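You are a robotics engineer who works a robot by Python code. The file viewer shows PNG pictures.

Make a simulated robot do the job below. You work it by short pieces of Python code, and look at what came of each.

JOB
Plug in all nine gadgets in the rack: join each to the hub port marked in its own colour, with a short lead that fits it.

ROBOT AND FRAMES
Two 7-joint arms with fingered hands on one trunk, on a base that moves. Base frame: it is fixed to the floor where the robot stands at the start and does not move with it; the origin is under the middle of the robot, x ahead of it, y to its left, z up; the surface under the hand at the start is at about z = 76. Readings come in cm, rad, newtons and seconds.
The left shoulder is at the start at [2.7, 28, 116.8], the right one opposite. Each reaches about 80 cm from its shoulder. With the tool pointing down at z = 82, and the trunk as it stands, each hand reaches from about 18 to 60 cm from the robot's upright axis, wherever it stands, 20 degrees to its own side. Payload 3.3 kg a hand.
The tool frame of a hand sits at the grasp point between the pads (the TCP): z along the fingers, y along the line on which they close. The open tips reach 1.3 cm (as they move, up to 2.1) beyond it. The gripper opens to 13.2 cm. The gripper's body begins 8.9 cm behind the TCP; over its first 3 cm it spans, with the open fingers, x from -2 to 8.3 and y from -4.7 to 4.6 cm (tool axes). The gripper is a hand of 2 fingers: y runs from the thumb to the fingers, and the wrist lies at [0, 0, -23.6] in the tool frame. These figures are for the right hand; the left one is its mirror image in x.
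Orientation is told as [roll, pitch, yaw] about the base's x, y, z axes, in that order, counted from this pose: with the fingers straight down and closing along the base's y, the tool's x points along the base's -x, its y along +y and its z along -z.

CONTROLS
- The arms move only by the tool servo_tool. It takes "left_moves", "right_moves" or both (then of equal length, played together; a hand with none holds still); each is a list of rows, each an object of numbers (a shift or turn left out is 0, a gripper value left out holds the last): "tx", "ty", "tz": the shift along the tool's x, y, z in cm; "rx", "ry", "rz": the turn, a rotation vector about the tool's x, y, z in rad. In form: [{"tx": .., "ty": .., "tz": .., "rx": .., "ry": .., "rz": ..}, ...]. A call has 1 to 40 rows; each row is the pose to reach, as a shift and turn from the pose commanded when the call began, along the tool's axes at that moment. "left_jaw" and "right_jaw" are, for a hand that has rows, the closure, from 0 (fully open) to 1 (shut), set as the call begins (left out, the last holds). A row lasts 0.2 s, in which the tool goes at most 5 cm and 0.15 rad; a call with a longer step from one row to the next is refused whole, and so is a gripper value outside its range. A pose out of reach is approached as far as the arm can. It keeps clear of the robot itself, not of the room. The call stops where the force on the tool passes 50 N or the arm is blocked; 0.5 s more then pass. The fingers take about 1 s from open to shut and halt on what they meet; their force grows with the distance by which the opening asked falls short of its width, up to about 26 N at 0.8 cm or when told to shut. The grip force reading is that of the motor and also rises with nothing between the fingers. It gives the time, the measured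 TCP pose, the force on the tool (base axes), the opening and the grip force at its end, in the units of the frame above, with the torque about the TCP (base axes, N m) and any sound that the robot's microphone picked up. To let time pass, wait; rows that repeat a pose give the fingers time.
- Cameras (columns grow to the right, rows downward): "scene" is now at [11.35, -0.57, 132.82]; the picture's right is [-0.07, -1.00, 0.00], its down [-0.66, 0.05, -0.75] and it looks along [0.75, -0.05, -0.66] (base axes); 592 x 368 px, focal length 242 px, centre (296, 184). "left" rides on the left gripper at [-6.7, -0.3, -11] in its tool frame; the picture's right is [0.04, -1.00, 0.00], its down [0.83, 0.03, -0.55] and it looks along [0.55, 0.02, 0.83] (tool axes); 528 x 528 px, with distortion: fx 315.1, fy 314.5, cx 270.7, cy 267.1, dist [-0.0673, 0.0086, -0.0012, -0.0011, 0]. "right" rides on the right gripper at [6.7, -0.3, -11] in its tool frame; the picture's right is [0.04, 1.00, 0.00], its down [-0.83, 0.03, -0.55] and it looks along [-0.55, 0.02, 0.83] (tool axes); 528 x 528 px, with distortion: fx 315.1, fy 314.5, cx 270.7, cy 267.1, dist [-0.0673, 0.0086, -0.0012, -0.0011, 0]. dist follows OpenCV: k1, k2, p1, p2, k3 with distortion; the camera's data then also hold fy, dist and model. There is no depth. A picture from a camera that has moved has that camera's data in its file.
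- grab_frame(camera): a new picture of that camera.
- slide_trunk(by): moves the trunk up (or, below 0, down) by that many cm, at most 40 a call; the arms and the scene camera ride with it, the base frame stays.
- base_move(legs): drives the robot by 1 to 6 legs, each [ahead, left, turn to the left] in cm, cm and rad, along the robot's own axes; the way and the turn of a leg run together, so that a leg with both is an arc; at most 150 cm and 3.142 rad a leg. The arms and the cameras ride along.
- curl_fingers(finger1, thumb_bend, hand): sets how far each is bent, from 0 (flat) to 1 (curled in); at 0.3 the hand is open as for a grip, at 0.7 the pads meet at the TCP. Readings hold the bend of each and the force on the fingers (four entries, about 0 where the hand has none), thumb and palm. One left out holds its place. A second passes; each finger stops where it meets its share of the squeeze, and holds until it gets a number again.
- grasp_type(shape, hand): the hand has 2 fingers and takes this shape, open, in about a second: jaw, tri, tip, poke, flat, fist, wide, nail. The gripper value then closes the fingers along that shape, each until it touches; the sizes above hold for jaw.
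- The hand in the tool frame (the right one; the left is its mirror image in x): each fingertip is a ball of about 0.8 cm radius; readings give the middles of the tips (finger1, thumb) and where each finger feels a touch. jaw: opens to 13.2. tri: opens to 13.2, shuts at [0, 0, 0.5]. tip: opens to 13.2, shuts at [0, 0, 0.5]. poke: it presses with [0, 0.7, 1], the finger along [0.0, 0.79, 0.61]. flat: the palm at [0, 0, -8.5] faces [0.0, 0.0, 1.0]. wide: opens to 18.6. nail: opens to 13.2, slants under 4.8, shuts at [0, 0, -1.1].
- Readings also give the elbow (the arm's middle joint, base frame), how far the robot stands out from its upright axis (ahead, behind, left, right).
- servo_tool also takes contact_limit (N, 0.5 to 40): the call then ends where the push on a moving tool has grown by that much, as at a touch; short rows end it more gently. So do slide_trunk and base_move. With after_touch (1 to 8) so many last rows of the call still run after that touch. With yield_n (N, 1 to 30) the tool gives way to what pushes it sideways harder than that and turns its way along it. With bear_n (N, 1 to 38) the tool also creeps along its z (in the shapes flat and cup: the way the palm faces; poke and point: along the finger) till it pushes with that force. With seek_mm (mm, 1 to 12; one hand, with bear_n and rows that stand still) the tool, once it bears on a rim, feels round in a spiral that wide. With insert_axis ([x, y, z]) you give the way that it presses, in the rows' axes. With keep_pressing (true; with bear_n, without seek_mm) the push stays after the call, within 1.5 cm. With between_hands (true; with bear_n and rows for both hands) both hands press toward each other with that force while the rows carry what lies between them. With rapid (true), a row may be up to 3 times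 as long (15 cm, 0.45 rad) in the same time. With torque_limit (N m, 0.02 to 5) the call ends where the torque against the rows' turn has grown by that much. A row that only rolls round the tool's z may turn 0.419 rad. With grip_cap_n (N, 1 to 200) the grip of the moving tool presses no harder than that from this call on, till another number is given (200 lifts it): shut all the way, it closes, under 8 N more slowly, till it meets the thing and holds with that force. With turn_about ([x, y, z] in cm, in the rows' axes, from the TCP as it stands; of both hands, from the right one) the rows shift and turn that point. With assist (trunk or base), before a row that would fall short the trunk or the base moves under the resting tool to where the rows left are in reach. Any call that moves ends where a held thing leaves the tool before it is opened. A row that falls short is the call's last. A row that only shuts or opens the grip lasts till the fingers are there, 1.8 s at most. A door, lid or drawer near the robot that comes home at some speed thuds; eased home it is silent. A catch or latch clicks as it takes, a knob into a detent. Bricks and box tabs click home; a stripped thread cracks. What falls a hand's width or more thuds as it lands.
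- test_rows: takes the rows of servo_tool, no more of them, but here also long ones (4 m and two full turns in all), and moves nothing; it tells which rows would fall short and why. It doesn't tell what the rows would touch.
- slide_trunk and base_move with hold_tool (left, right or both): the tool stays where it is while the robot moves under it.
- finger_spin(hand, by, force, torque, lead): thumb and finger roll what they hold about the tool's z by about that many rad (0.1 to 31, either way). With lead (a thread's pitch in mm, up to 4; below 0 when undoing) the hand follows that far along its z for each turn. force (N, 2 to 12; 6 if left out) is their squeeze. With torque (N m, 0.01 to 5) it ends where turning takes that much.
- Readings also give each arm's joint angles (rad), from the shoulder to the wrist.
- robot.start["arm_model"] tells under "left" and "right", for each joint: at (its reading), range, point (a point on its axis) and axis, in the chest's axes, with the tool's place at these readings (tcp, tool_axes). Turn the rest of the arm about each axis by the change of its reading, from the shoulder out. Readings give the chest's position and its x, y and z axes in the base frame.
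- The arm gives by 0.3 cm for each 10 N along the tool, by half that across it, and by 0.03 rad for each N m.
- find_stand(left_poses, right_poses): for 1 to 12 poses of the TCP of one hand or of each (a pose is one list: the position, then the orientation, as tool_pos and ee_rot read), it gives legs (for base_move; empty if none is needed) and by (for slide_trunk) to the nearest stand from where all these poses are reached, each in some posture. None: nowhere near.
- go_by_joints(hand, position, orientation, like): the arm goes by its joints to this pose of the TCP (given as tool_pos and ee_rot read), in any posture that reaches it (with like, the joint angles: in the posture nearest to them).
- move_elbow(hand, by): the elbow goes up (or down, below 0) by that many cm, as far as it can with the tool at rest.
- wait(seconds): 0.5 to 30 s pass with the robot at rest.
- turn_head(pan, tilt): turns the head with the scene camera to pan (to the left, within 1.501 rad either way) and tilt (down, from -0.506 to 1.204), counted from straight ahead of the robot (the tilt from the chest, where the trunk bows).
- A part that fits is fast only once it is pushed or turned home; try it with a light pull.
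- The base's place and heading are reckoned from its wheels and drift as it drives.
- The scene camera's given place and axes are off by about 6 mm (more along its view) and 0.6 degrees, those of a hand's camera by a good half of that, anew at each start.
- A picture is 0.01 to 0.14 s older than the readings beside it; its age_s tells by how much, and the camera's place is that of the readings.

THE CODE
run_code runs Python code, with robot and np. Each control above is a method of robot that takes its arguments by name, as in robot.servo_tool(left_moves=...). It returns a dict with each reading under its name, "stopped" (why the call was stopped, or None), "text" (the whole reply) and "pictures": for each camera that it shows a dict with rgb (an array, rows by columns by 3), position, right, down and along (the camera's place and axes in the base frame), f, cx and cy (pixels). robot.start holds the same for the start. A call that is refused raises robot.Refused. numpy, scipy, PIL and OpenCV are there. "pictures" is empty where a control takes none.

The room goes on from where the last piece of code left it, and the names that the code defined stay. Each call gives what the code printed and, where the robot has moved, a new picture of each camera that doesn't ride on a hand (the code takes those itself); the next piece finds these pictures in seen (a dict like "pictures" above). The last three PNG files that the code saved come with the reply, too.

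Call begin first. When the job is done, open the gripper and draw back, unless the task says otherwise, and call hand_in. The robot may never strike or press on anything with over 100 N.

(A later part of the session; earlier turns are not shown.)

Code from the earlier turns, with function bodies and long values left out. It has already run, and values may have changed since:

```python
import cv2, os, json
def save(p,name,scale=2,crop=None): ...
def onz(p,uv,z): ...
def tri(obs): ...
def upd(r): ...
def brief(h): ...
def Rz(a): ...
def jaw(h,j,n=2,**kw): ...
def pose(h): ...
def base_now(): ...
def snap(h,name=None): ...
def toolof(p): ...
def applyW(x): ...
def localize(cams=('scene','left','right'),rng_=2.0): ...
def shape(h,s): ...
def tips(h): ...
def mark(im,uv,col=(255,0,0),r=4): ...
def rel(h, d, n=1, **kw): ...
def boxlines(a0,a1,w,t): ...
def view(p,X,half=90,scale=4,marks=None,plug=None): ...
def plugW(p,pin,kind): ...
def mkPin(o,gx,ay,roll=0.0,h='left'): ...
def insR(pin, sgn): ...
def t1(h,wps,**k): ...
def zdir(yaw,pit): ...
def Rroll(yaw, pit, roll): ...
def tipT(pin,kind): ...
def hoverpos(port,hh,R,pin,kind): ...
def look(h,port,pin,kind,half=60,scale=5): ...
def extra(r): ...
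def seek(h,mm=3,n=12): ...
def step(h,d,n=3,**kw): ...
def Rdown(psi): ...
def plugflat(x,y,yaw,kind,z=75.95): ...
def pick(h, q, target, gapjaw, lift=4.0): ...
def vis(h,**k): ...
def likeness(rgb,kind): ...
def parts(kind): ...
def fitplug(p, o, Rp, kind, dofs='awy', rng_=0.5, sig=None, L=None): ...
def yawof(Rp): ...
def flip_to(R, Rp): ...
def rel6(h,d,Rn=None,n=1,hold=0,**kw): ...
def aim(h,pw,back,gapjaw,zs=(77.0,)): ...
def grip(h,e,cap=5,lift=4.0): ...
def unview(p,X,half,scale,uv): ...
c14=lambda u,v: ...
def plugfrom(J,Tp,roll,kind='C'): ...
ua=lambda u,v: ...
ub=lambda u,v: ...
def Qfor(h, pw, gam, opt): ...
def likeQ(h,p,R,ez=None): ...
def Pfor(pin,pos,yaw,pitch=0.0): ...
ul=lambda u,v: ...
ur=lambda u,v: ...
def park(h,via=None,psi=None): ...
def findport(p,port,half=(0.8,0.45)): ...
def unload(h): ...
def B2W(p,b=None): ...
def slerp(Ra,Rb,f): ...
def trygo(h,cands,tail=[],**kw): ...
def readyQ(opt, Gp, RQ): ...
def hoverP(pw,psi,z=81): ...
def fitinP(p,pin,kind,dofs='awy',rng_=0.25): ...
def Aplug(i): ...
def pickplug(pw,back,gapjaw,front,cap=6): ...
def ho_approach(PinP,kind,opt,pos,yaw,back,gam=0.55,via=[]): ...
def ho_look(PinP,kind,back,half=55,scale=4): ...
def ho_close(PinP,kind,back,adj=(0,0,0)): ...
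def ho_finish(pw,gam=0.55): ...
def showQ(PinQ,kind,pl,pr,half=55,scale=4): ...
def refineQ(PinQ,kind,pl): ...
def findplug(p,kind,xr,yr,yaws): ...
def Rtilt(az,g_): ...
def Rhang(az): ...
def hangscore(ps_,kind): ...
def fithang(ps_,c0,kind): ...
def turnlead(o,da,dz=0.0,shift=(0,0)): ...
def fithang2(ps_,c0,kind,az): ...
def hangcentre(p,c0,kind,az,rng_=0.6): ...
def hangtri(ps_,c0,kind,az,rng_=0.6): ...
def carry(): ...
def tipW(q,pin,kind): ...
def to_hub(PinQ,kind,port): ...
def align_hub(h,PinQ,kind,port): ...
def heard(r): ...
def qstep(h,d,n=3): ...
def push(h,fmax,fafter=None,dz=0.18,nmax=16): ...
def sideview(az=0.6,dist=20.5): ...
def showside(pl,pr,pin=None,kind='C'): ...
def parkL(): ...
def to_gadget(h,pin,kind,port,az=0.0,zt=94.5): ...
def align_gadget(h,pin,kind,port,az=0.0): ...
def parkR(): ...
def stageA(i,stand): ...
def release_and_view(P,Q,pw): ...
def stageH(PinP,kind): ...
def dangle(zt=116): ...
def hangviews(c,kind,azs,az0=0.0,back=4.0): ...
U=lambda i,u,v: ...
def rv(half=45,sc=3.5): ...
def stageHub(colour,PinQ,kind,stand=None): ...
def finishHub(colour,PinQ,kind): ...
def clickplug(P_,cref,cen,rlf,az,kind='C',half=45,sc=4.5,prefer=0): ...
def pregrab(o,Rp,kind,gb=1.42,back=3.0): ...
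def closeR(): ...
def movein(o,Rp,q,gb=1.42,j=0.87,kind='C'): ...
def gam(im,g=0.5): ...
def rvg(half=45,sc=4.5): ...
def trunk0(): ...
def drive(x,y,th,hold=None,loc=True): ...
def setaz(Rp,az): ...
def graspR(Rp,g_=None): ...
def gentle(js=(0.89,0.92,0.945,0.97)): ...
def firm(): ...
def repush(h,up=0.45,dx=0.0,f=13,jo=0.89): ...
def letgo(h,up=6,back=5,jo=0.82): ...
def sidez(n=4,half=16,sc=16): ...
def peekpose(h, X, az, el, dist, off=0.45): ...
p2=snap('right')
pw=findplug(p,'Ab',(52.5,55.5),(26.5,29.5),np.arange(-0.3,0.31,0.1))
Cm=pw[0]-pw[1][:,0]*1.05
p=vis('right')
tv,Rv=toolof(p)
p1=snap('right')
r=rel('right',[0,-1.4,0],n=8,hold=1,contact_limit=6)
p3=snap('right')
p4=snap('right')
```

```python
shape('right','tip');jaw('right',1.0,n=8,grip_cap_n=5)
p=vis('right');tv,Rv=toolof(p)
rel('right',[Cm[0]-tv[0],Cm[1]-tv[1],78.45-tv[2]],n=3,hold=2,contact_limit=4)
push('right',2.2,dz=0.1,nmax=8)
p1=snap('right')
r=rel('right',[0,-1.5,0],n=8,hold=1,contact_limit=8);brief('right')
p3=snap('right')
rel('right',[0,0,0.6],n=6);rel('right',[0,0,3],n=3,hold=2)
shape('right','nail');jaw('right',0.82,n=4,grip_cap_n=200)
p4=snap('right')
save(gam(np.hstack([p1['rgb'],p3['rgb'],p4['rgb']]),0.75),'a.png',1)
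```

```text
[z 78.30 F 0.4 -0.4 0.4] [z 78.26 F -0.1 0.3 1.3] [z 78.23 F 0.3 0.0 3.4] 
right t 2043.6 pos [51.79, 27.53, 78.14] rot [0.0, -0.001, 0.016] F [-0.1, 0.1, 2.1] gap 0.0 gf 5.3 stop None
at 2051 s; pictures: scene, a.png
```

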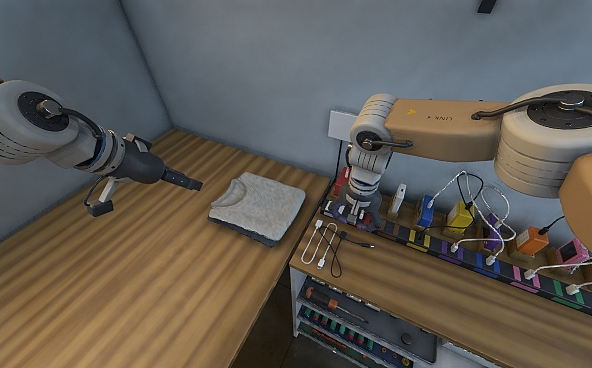

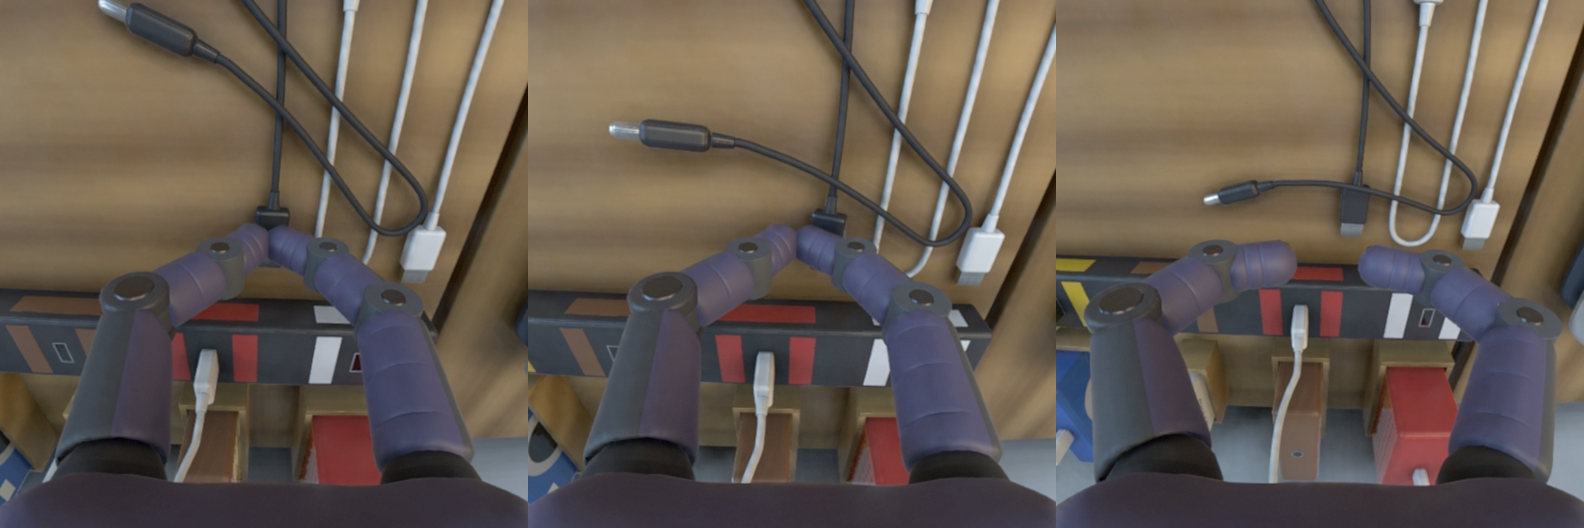

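```python
ims=[]
for t in(3,10,15):
    upd(robot.wait(seconds=t));p=snap('right');ims.append(p['rgb'][:330])
save(gam(np.hstack(ims),0.75),'a.png',1)
```

```text
at 2079 s; pictures: scene, a.png
```

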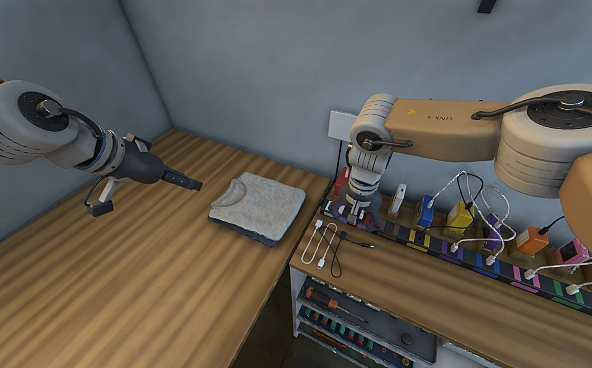

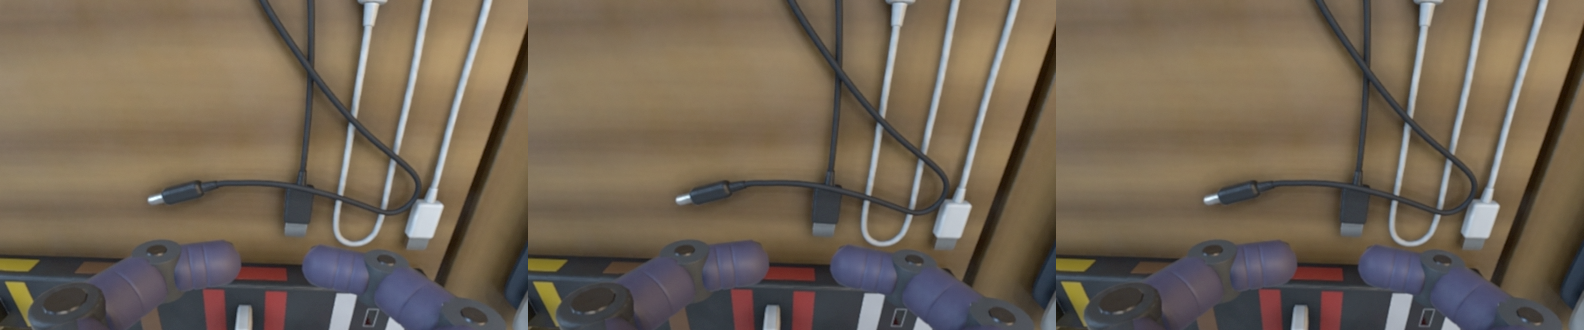

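```python
p=vis('right');pw=findplug(p,'Ab',(52.5,55.5),(26.5,29.5),np.arange(-0.3,0.31,0.1));kind='Ab'
hoverP(pw,yawof(pw[1])) if False else None
PinP,im=pickplug(pw,0.55,0.83,False)
PinP=(PinP[0]+[-0.05,0,0],PinP[1]);print(PinP)
p=snap('right');save(gam(im,0.7),'b.png',1);save(gam(p['rgb'],0.75),'a.png',1.5)
```

```text
find score 34.9 of 38.5 [54.15 28.   76.34] 0.0
aim err [0.025 0.066] z 77.04 yaw err 0.005
touch z 75.84 gap 1.15 [[-0.02, 0.69, -0.77], [0.17, -0.94, -0.91]] [5.0, 0.1, 0.0, 0.0, 5.0, 0.0] []
lifted gap 1.03 tips [[-0.04, 1.07, -1.12], [-0.04, -1.51, -1.12]] [[-0.04, 0.58, -0.61], [0.03, -1.01, -0.4]] [3.8, 0.1, 0.0, 0.1, 4.4, 0.0] []
in P [-0.577 -0.033 -0.67 ] yaw 3.105413866357375
(array([-0.627, -0.033, -0.67 ]), array([[-0.999,  0.036,  0.   ],
       [ 0.036,  0.999,  0.   ],
       [ 0.   ,  0.   , -1.   ]]))
at 2093 s; pictures: scene, b.png, a.png
```

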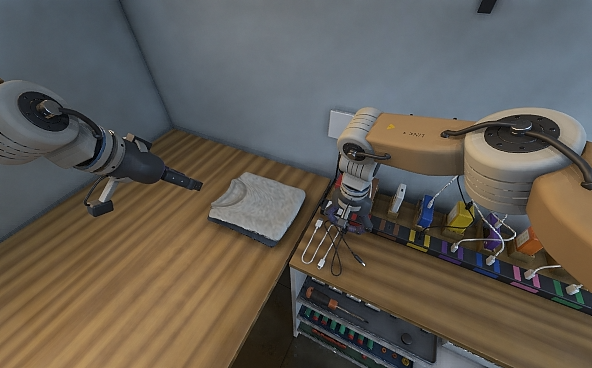

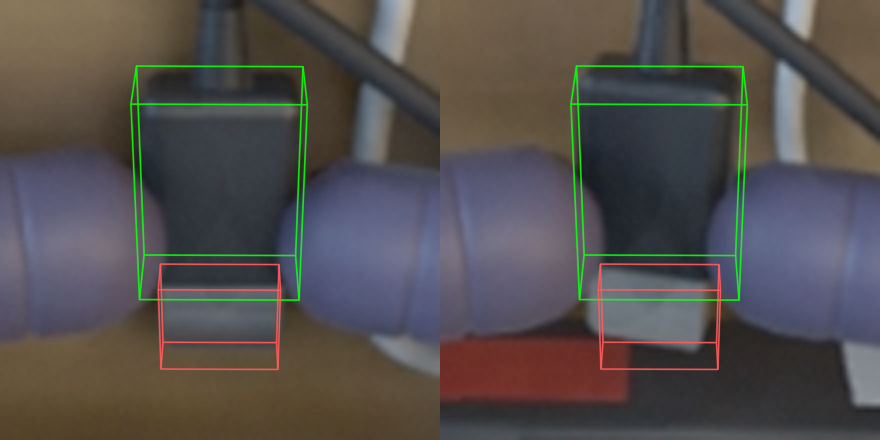

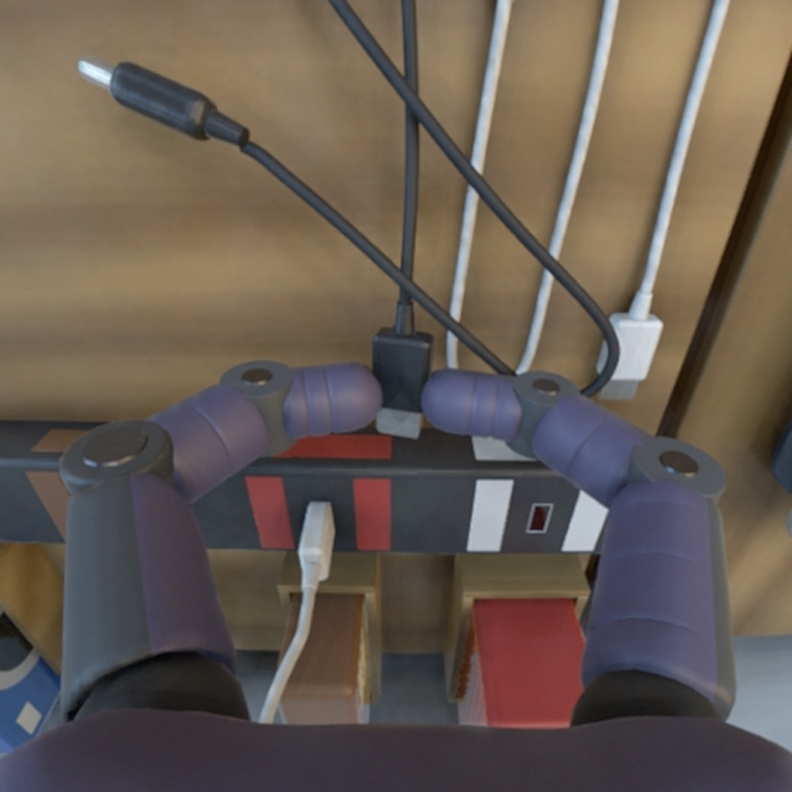

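```python
p_,R_=pose('right')
rel('right',[0,-1.3,76.6-p_[2]],n=5,hold=1,contact_limit=3)
push('right',1.5,dz=0.15,nmax=6)
jaw('right',0.82,n=3)
rel('right',[0,0,1],n=4);rel('right',[-3,-2,6],n=4,hold=2)
upd(robot.wait(seconds=6))
p=vis('right');save(gam(p['rgb'],0.75),'a.png',1.5)
```

```text
[z 76.64 F 0.6 0.1 -0.1] [z 76.49 F 0.3 -0.1 -0.0] [z 76.34 F -0.0 0.1 0.3] [z 76.22 F -0.1 0.0 2.2]
at 2112 s; pictures: scene, a.png
```

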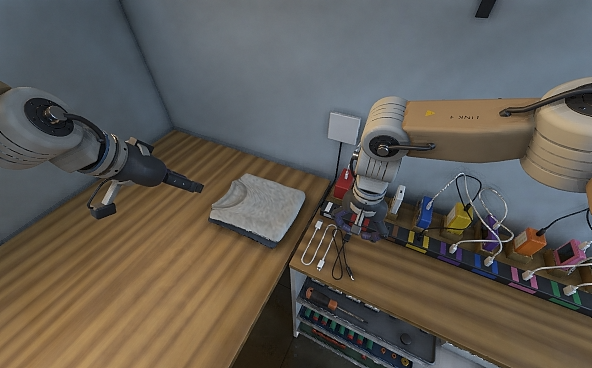

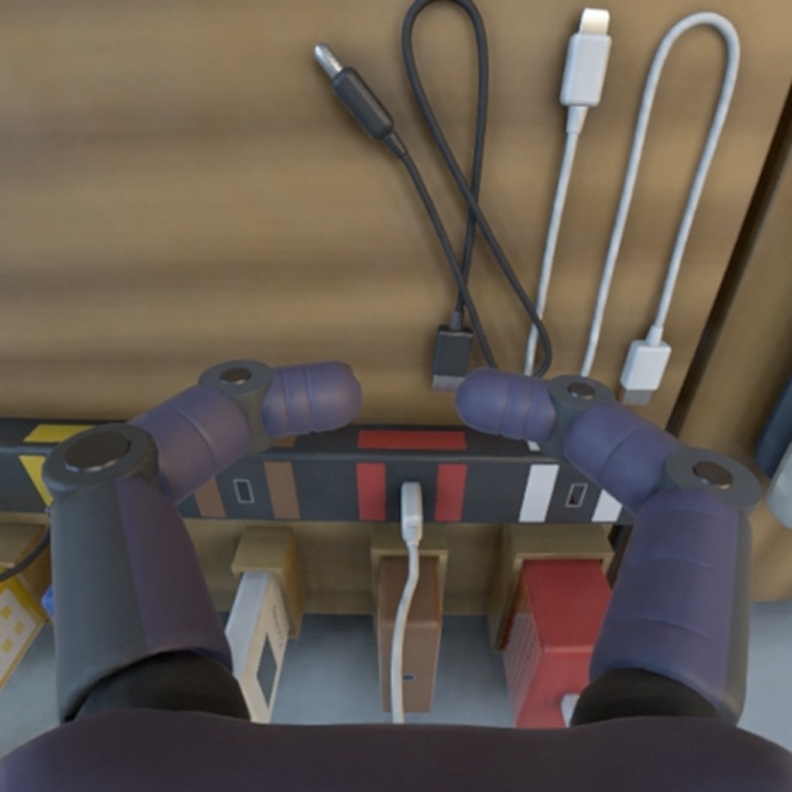

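```python
f_=onz(p,np.array([343,72])/1.5,76.4);b_=onz(p,np.array([385,134])/1.5,76.4);print(f_,b_)
yw=np.arctan2(*(f_-b_)[[1,0]]);print(yw)
pwB=(f_*[1,1,0]+[0,0,76.375],Rz(yw),'B')
psi=yw+np.pi if yw<0 else yw-np.pi
G=pwB[0]-pwB[1][:,0]*1.1
jaw('right',0.86)
assert trygo('right',[[(np.array([G[0],G[1],80.]),Rdown(psi))]],tail=[(np.array([G[0],G[1],75.8]),Rdown(psi))],step=2)
pwB,e,p=aim('right',pwB,1.1,0.86,zs=(78.3,77.0))
save(gam(view(p,G,100,4,None,pwB),0.7),'a.png',1)
```

```text
[43.172 22.773 76.4  ] [44.927 24.082 76.4  ]
-2.500569721281489
aim err [-0.038  0.009] z 76.94 yaw err 0.012
at 2118 s; pictures: scene, a.png
```

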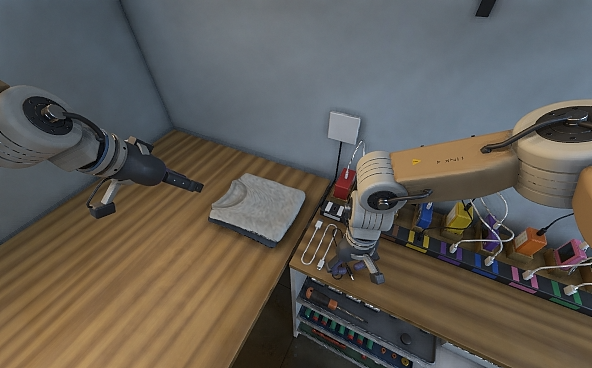

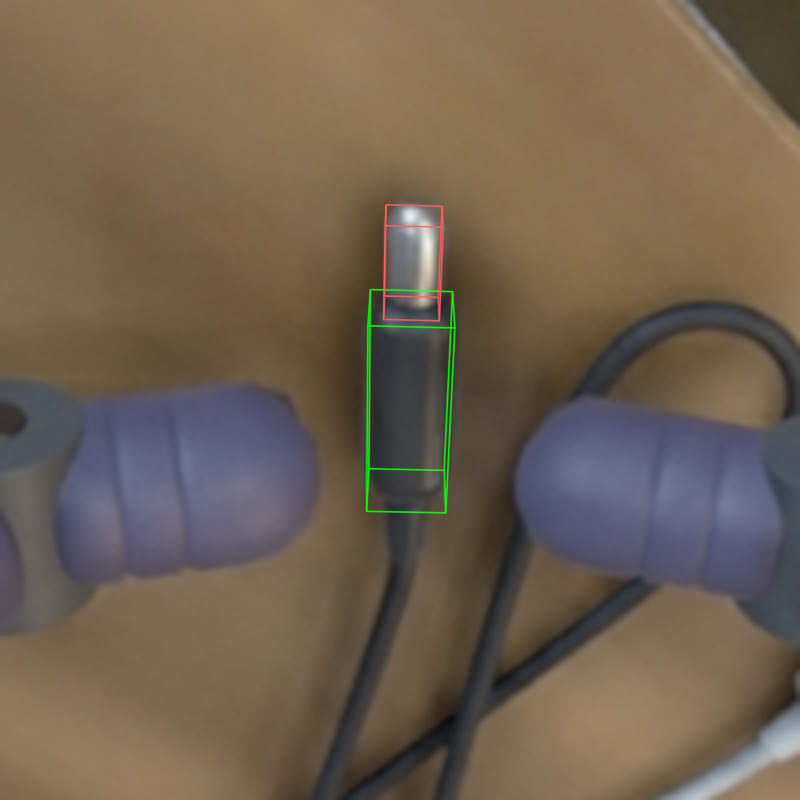

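```python
pwB,e,p=aim('right',pwB,-0.5,0.89,zs=(77.0,))
p1,p15,p2=grip('right',e,cap=5,lift=2.0)
save(gam(np.hstack([view(x,toolof(x)[0]+[0,0,0.6],88,3) for x in(p1,p15,p2)]),0.7),'a.png',1)
```

```text
aim err [0.112 0.021] z 77.02 yaw err 0.002
touch z 75.69 gap 0.41 [[-0.12, 0.15, -0.99], [-0.08, -0.6, -0.95]] [2.5, 0.0, 0.1, 0.0, 3.5, 0.1] []
lifted gap 0.27 tips [[-0.03, 0.78, -1.22], [0.01, -0.97, -1.25]] [[-0.08, 0.06, -0.49], [-0.19, -0.34, -0.66]] [2.5, 0.0, 0.0, 0.0, 2.8, 0.0] []
at 2127 s; pictures: scene, a.png
```

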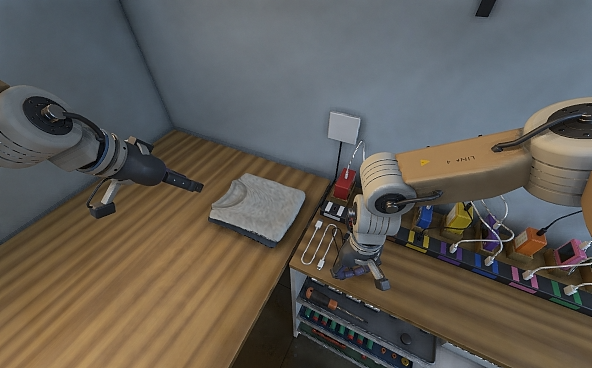

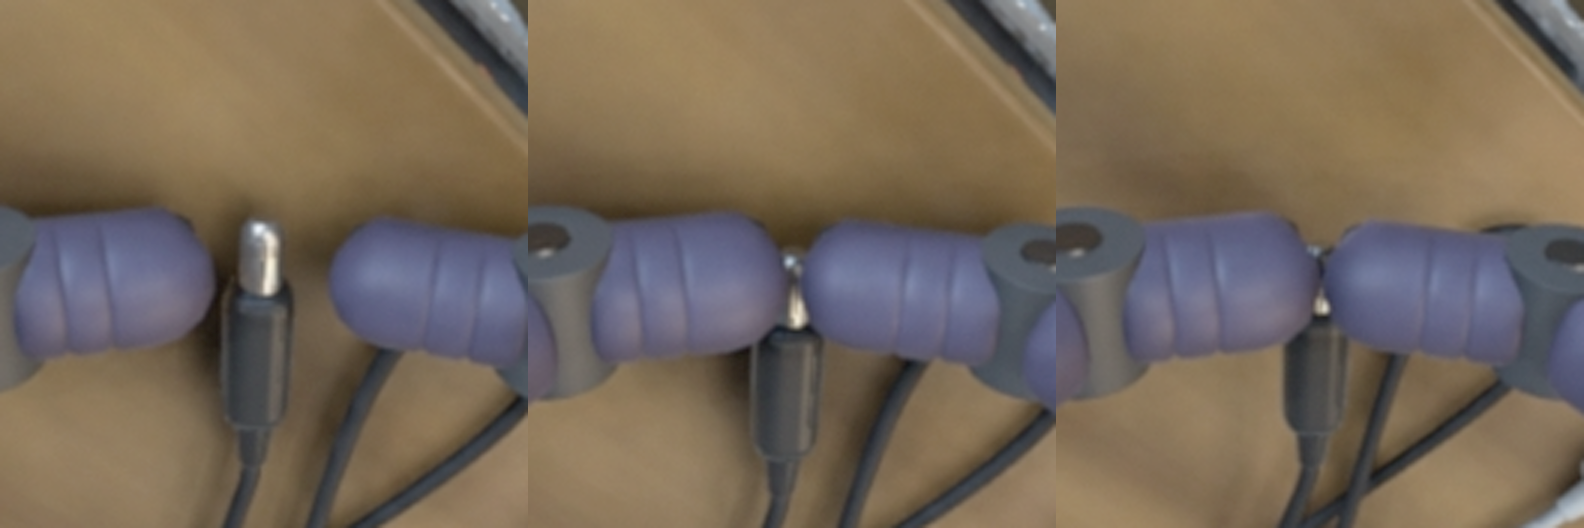

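```python
p_,R_=pose('right');ims=[]
for T,ps_ in(((45,16.5),0.95),((47.5,10.5),1.25)):
    assert trygo('right',[[(np.array([*T,p_[2]]),Rdown(ps_))]],step=0.7,rstep=0.05)
    ims.append(snap('right')['rgb']);print(upd(robot.wait(seconds=0.5))['right_finger_gap'])
s=snap('scene');ims.append(cv2.resize(view(s,[48,20,76],53,5),(528,528)))
save(gam(np.hstack(ims),0.75),'a.png',1)
```

```text
0.2
0.2
at 2134 s; pictures: scene, a.png
```

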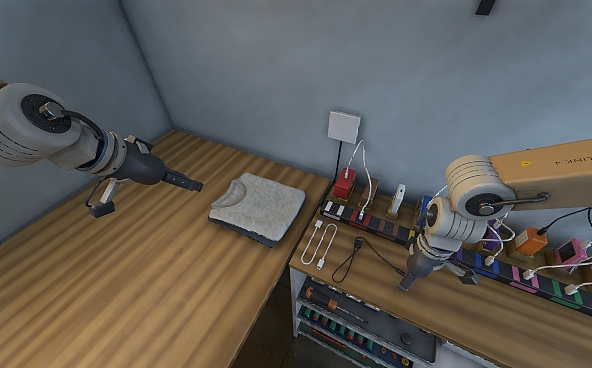

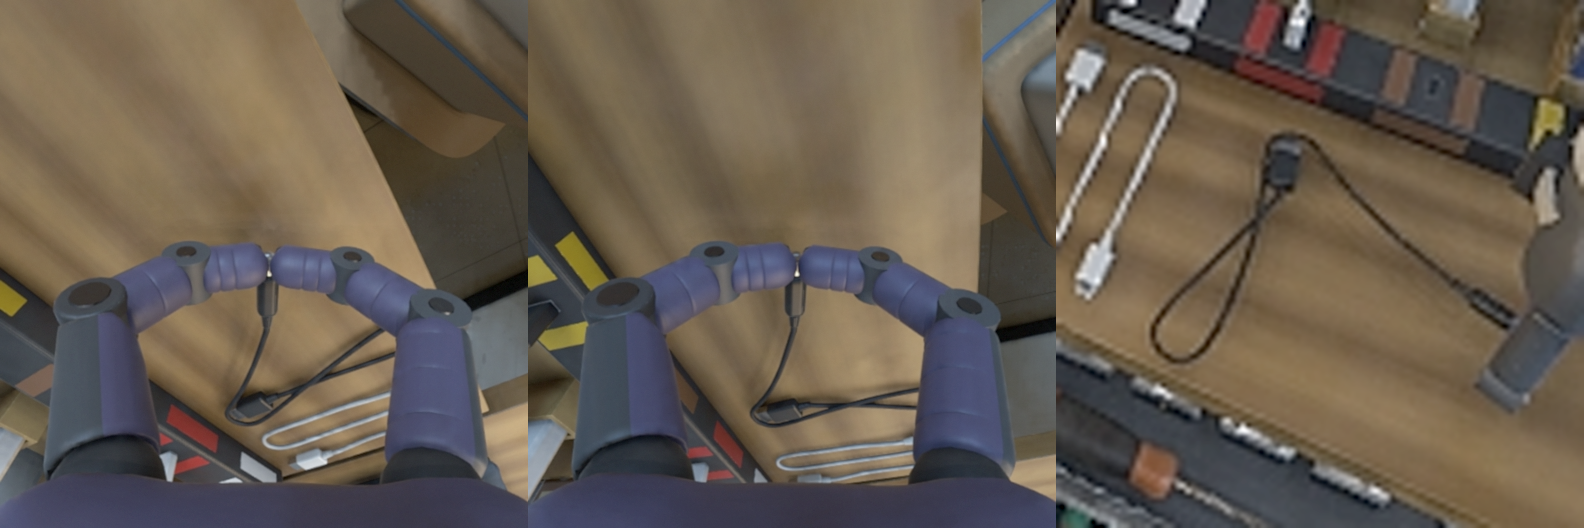

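```python
p_,R_=pose('right');ims=[]
for d in([0,3,6],[0,4,10]):
    assert trygo('right',[[(p_+d,R_)]],step=0.7,rstep=0.05)
    q=snap('right');ims.append(view(q,[52,22,77],88,3));print(upd(robot.wait(seconds=0.5))['right_finger_gap'])
s=snap('scene');ims.append(cv2.resize(view(s,[48,20,78],53,5),(528,528)))
save(gam(np.hstack(ims),0.75),'a.png',1)
```

```text
0.2
0.2
at 2139 s; pictures: scene, a.png
```

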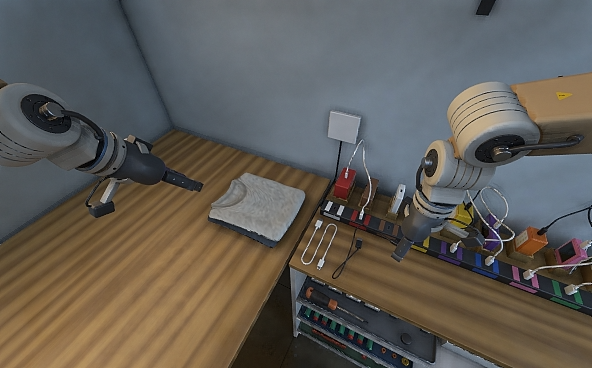

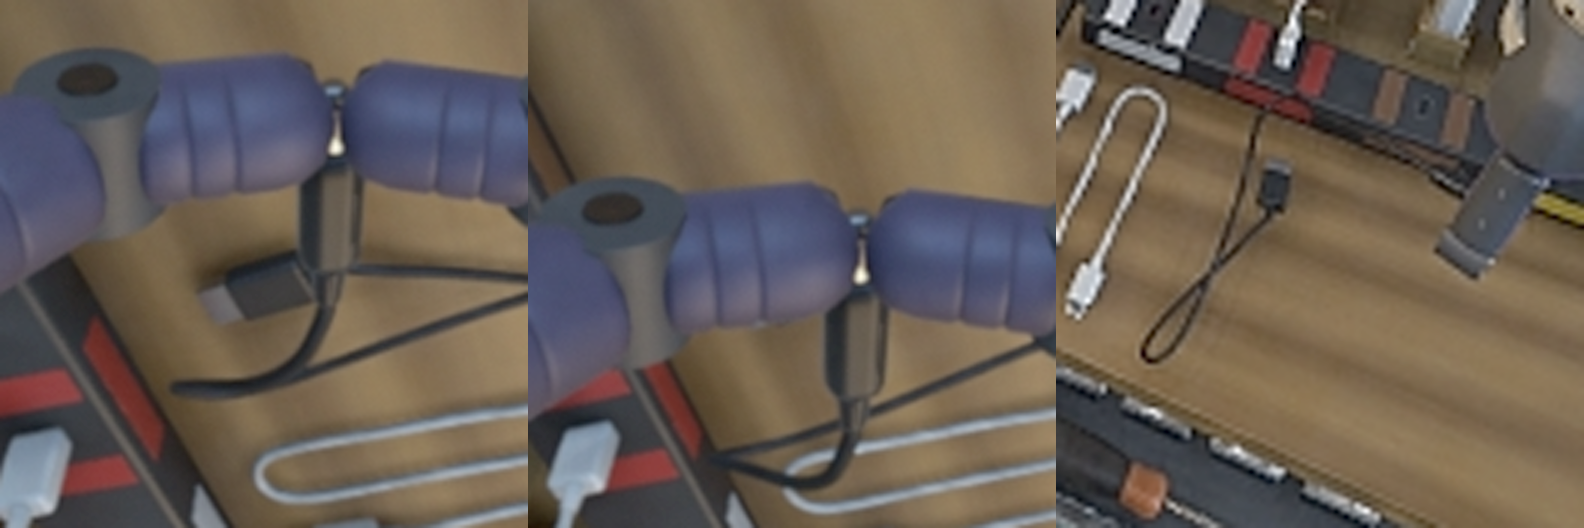

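```python
p_,R_=pose('right');ims=[]
for T in([46.5,7,p_[2]],[46,3,80]):
    assert trygo('right',[[(np.array(T,float),R_)]],step=0.7,rstep=0.05)
    print(upd(robot.wait(seconds=0.5))['right_finger_gap'])
    s=snap('scene');ims.append(cv2.resize(view(s,[48,15,78],66,4),(528,528)))
ims.append(snap('right')['rgb'])
save(gam(np.hstack(ims),0.75),'a.png',1)
```

```text
0.2
0.17
at 2147 s; pictures: scene, a.png
```

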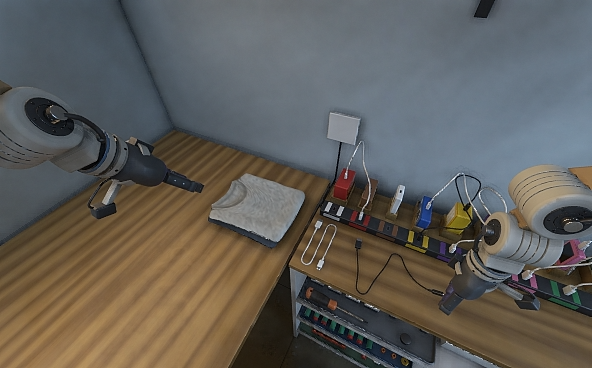

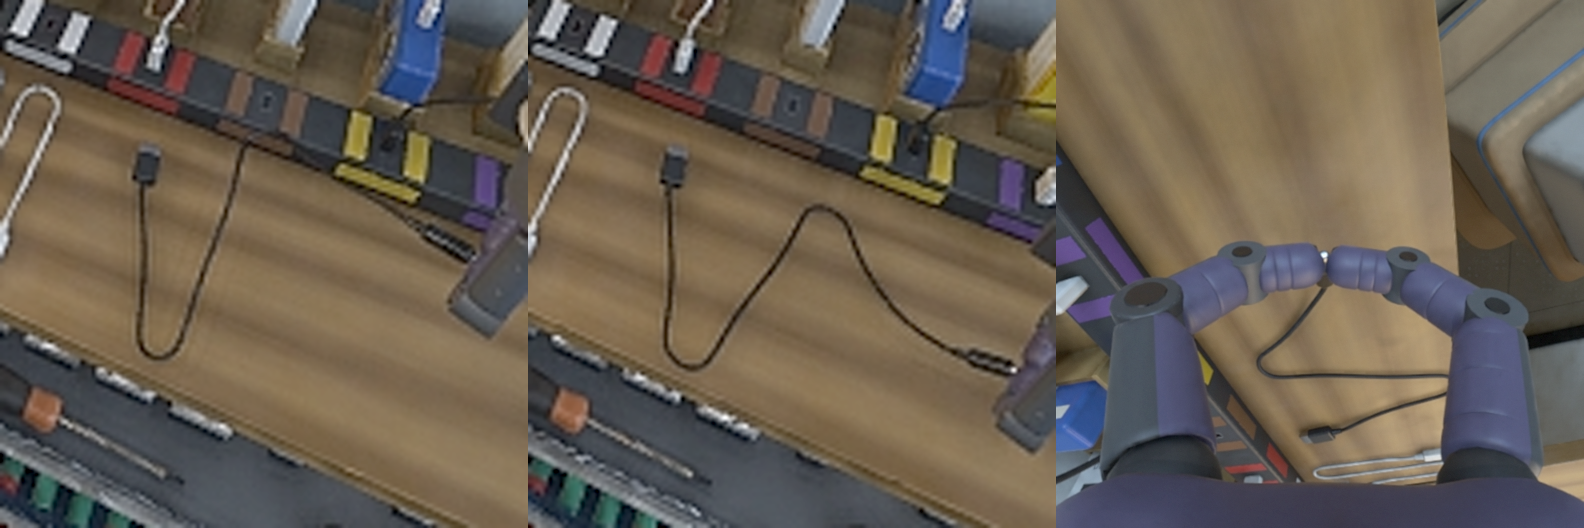

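```python
p_,R_=pose('right')
assert trygo('right',[[(np.array([45.5,7,77.5]),Rdown(1.1)),(np.array([44.5,7.5,76.3]),Rdown(1.0))]],step=0.6,rstep=0.05)
jaw('right',0.85,n=3);rel('right',[0,0,1],n=3);rel('right',[0,0,6],n=4,hold=1)
upd(robot.wait(seconds=3))
jaw('right',0.82)
assert trygo('right',[[(np.array([48,16,86.]),Rdown(0.5)),(np.array([52,23.5,82.]),Rdown(0.3))]],step=2)
p=vis('right');save(gam(p['rgb'],0.75),'a.png',1.5)
pw=findplug(p,'Ab',(50,56),(20,27),np.arange(-0.2,0.9,0.1));print(pw)
```

```text
STOPPED stopped in row 7 (right hand): the held thing left the tool; the commanded pose is now the measured one
['stopped in row 7 (right hand): the held thing left the tool; the commanded pose is now the measured one']
find score 37.4 of 38.5 [53.3  23.45 76.34] 0.1
(array([53.3 , 23.45, 76.34]), array([[ 0.995, -0.1  ,  0.   ],
       [ 0.1  ,  0.995,  0.   ],
       [ 0.   ,  0.   ,  1.   ]]), 'Ab')
at 2159 s; pictures: scene, a.png
```

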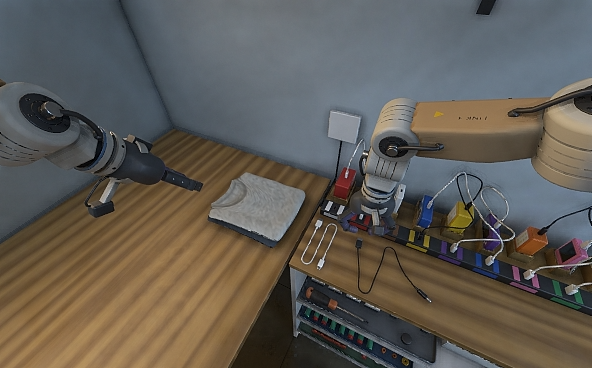

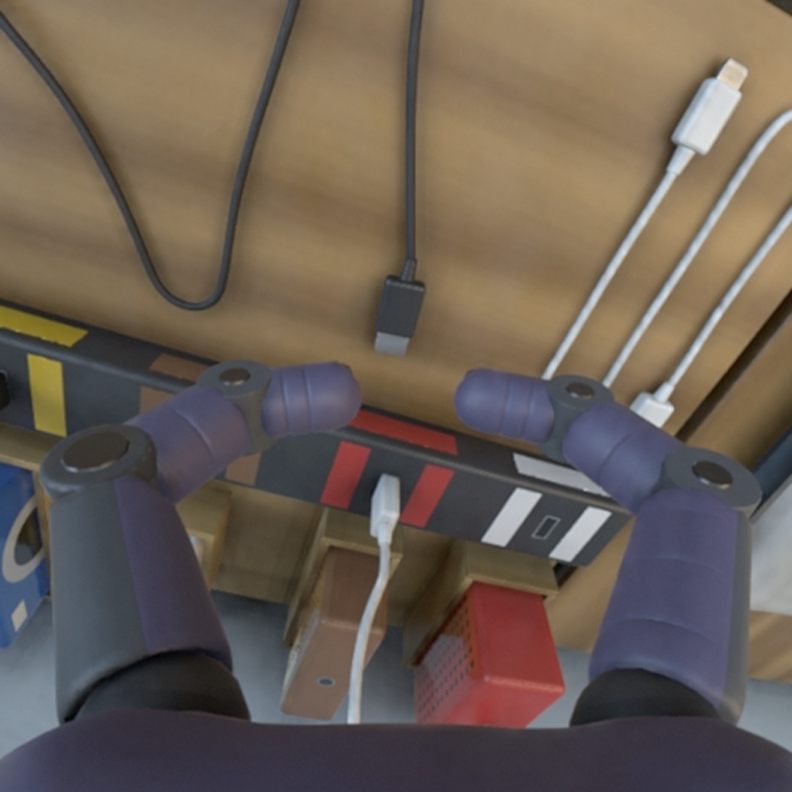

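```python
rel('right',[-2,-2,6],n=4,hold=1)
drive(5.3,18.3,0.3)
hoverP(pw,yawof(pw[1]))
p=snap('right');pw=findplug(p,'Ab',(pw[0][0]-1.5,pw[0][0]+1.5),(pw[0][1]-1.5,pw[0][1]+1.5),yawof(pw[1])+np.arange(-0.3,0.31,0.1))
kind='Ab';PinP,im=pickplug(pw,0.62,0.82,False)
PinP=(PinP[0]+[-0.05,0,0],PinP[1]);print(PinP);save(gam(im,0.7),'a.png',1)
```

```text
W corr [-0.063 -0.143 -0.001] [('scene', 175), ('left', 98), ('right', 68)]
base [ 5.386 18.212  0.309]
find score 36.7 of 38.5 [53.3  23.3  76.34] 0.1
aim err [ 0.032 -0.084] z 77.03 yaw err 0.003
touch z 75.66 gap 1.24 [[0.06, 0.72, -1.11], [0.0, -0.98, -1.04]] [4.6, 0.0, 0.0, 0.0, 5.8, 0.0] []
lifted gap 1.2 tips [[-0.03, 1.33, -1.1], [-0.04, -1.45, -1.21]] [[-0.1, 0.64, -1.05], [-0.04, -0.92, -1.04]] [4.2, 0.0, 0.0, 0.1, 4.2, 0.0] []
in P [-0.477  0.012 -0.67 ] yaw 3.0730422078204787
(array([-0.527,  0.012, -0.67 ]), array([[-0.998,  0.068,  0.   ],
       [ 0.068,  0.998,  0.   ],
       [ 0.   ,  0.   , -1.   ]]))
at 2176 s; pictures: scene, a.png
```

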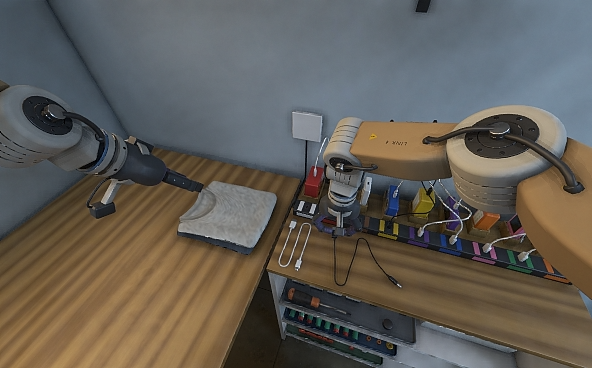

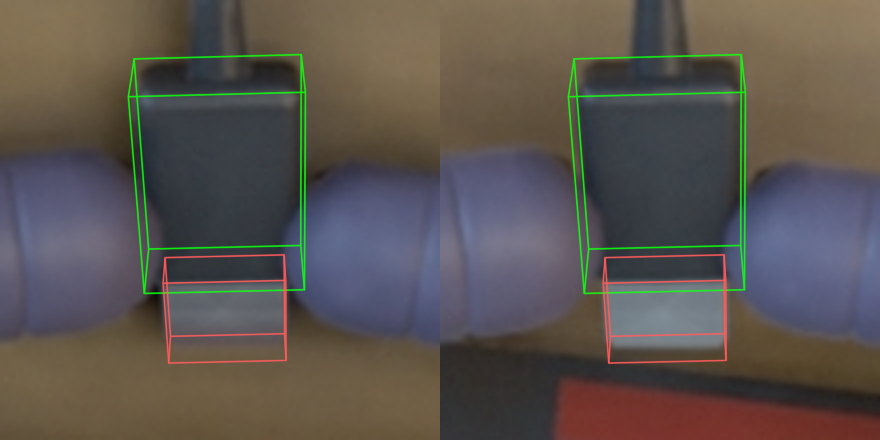

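```python
PinP=(PinP[0],Rz(0.025)@PinP[1])
PinQ,im=stageH(PinP,kind)
save(gam(im,0.7),'b.png',1)
print(PinQ)
if PinQ is not None:
    pc,ps=dangle()
    c0=B2W([44,-10.5,80])
    save(gam(np.hstack([view(pc,c0,100,3),view(ps,c0,50,6)]),0.7),'a.png',1)
```

```text
grip pt rel plug [-1.311 -0.149  0.091]
Q gap 0.28 touch [[0.05, 0.5, 0.49], [0.0, -0.41, 0.45]] [8.4, 0.0, 0.0, 0.0, 8.2, 0.0] F [0.33, -0.02, 0.04] P gap 1.2
left gap 0.3 [[0.04, 0.95, 0.47], [-0.03, -0.78, 0.32]] [[-0.06, 0.48, 0.44], [0.04, -0.25, 0.45]] [25.1, 0.0, 0.0, 0.1, 24.9, 0.0] []
PinQ [-0.794 -0.093  1.528] gam 0.551 ay -0.044
refine dy 0.06 slope -0.01 a [-0.522 -0.054  0.851]
(array([-0.795, -0.033,  1.53 ]), array([[-0.522,  0.852, -0.028],
       [-0.054,  0.   ,  0.999],
       [ 0.851,  0.523,  0.046]]))
at 2217 s; pictures: scene, b.png, a.png
```

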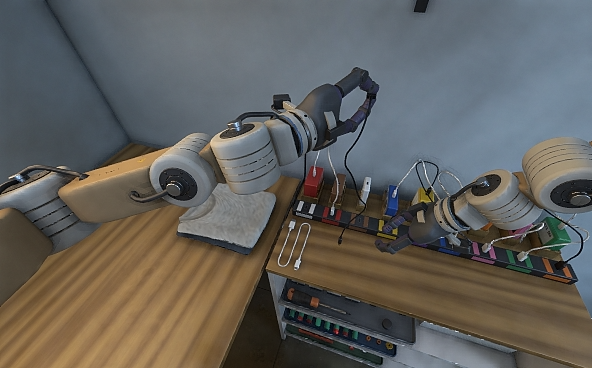

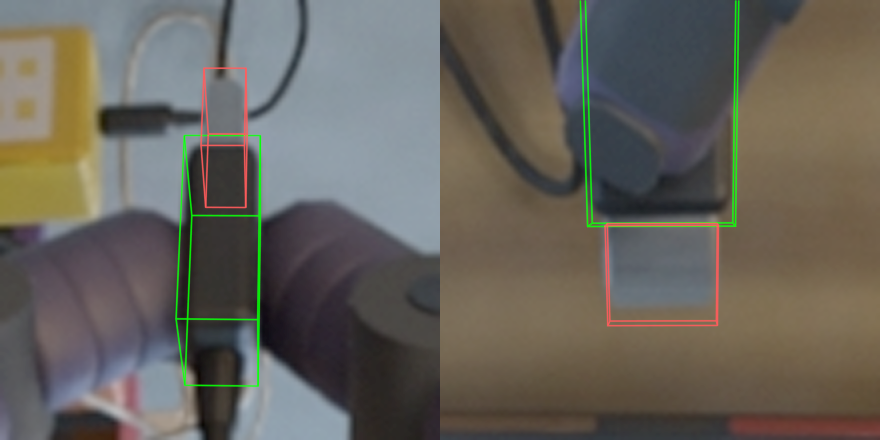

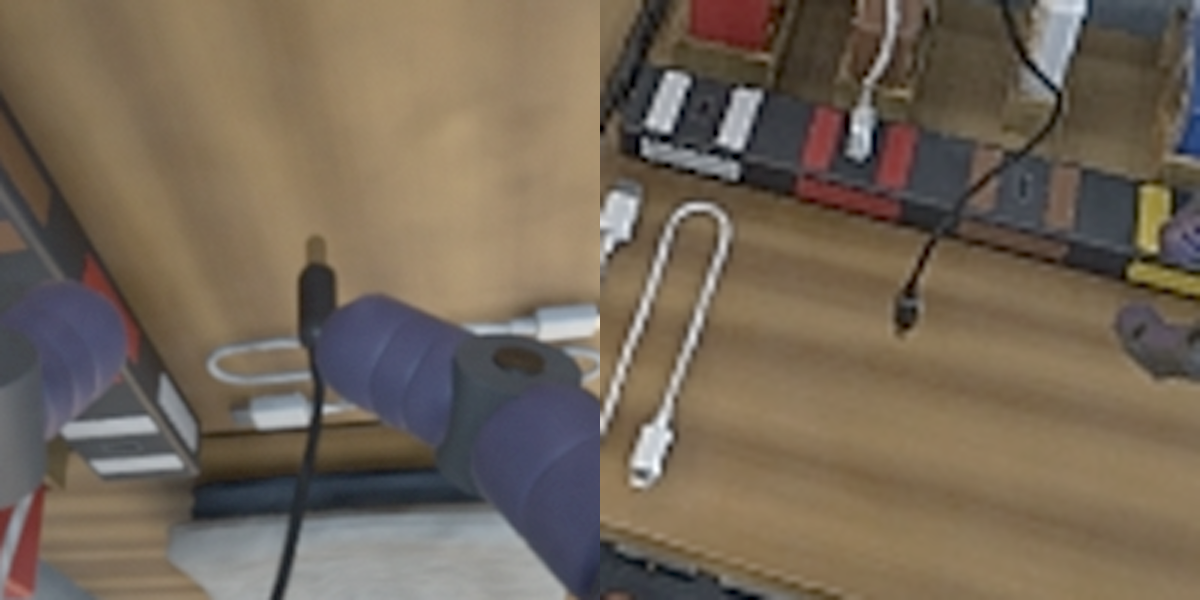

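```python
PinQ=(PinQ[0]-PinQ[1][:,0]*0.12,PinQ[1])
c,e=tri([(pc,unview(pc,c0,100,3,(317,305))),(ps,unview(ps,c0,50,6,(307,312)))]);print(c,e)
upd(robot.wait(seconds=20))
c2=c-[0,0,0.2]
P_=hangviews(c2,'B',[0.0,0.7,1.4],back=4.0)
save(gam(np.hstack([view(p,c2,45,4.5) for p in P_]),0.55),'b.png',1.25)
```

```text
[50.091 21.391 80.275] [array([ 0.1, -0.1]), array([ 0., -0.])]
at 2246 s; pictures: scene, b.png
```

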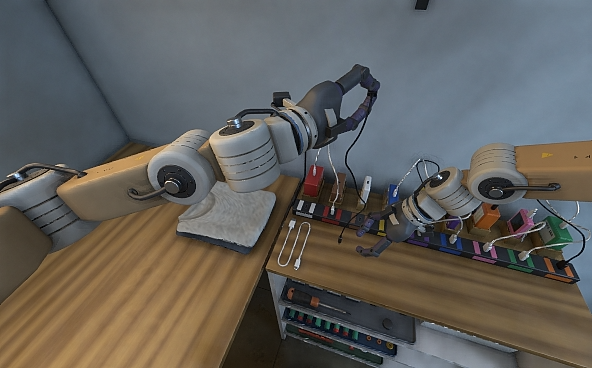

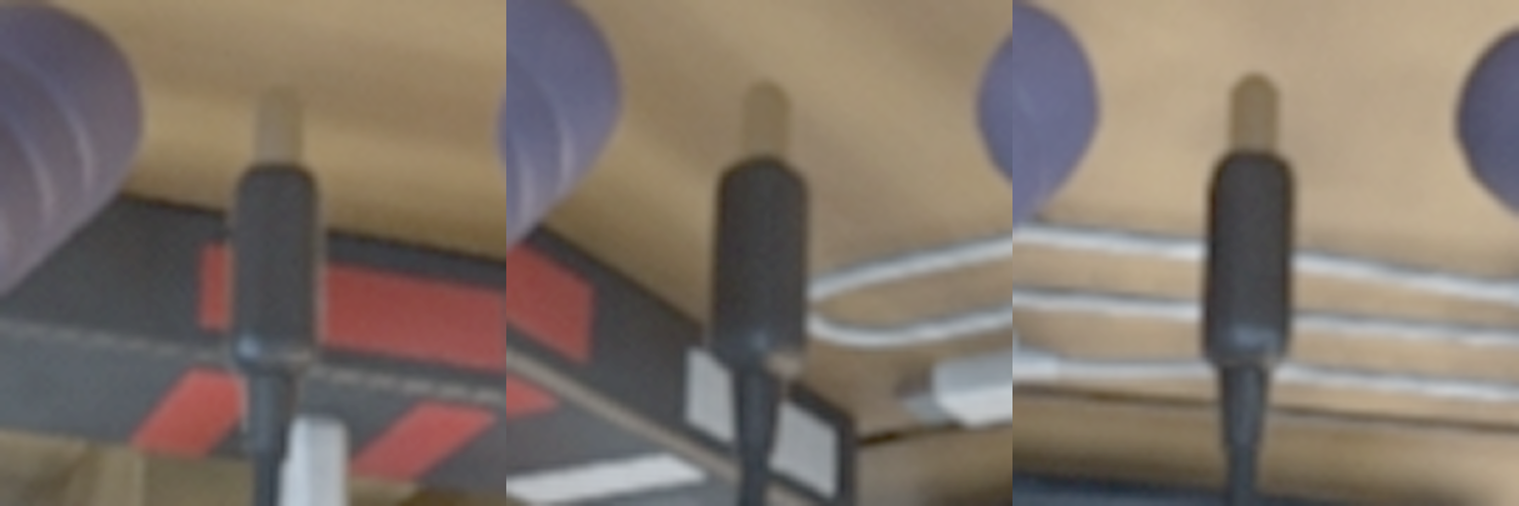

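```python
sc_=lambda L:[(u/1.25,v/1.25) for u,v in L]
o,Rp=clickplug(P_,c2,sc_([(275,268),(762,266),(1249,259)]),sc_([(267,450),(754,448),(1243,441)]),base_now()[2]+1.47,kind='B',prefer=2)
GG=0.7
q,im=pregrab(o,Rp,'B',gb=1.45,back=2.0)
q,im2=movein(o-Rp[:,1]*0.1,Rp,q,gb=1.45,j=0.85,kind='B')
upd(robot.wait(seconds=5));q=vis('right');tv,Rv=toolof(q);print(Rv.T@(o-tv))
save(np.hstack([gam(im,0.6),gam(view(q,o-Rp[:,0],45,4.5,None,(o,Rp,'B')),0.6),rvg()]),'b.png',1)
s,im=sidez();save(im,'a.png',1)
```

```text
[50.269 21.657 80.036] [array([ 0.1, -0.2]), array([-0.3, -0.2]), array([0.1, 0.4])] [50.271 21.628 81.996] [array([ 0.1, -0.2]), array([-0.2, -0.2]), array([0. , 0.4])] 1.9606039402701914
axis [-0.001  0.015 -1.   ]
[]
in tool [0.97  0.103 1.499]
[0.893 0.101 1.563]
at 2256 s; pictures: scene, b.png, a.png
```

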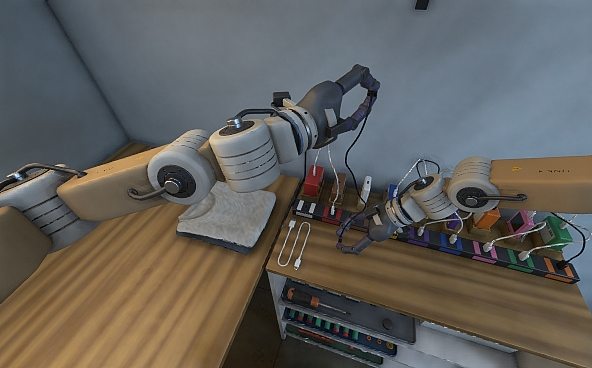

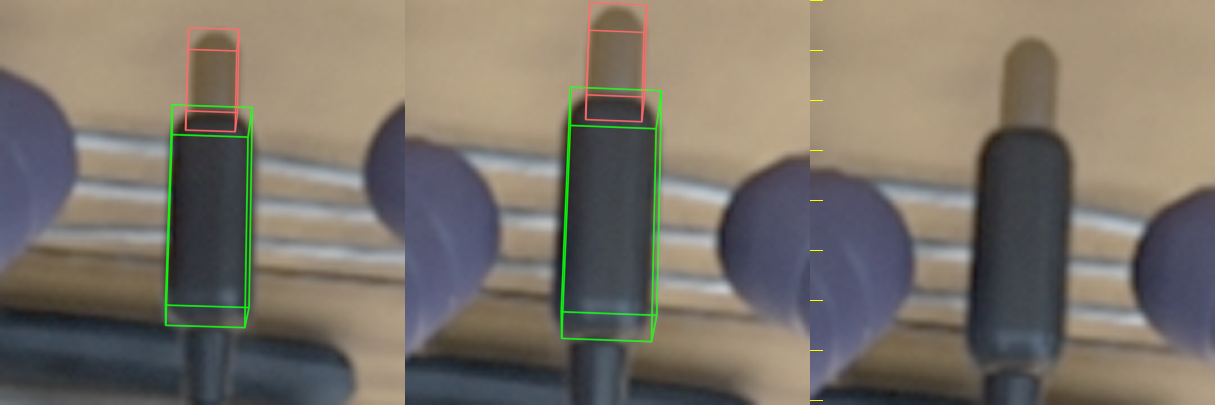

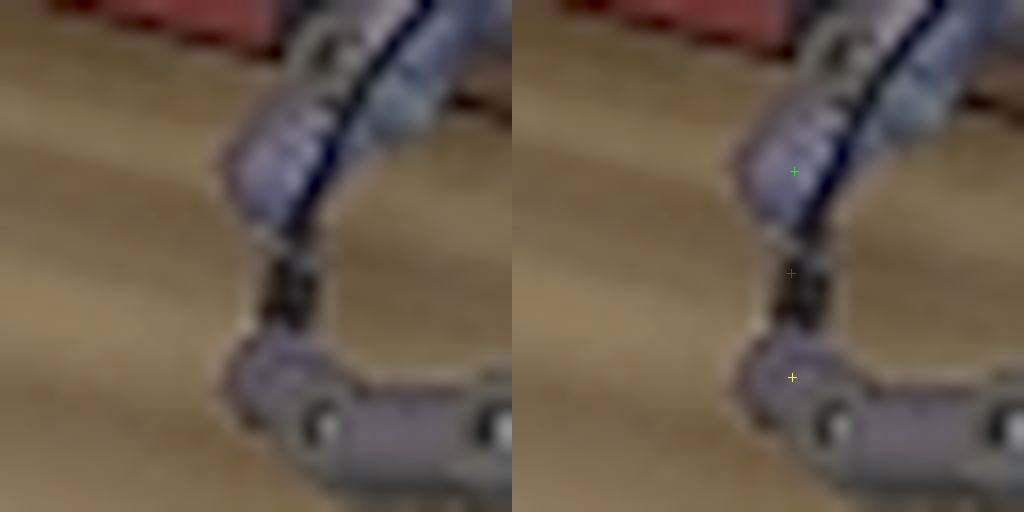

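```python
rel('right',-Rp[:,1]*0.19-Rp[:,0]*0.05,hold=4)
a=gentle((0.88,0.908));upd(robot.wait(seconds=3))
s,im=sidez();save(im,'a.png',1);save(np.hstack([a,rvg()]),'b.png',1)
```

```text
0.88 1.58 0.0 0.0 None
0.908 1.32 0.0 0.1 None
at 2264 s; pictures: scene, a.png, b.png
```

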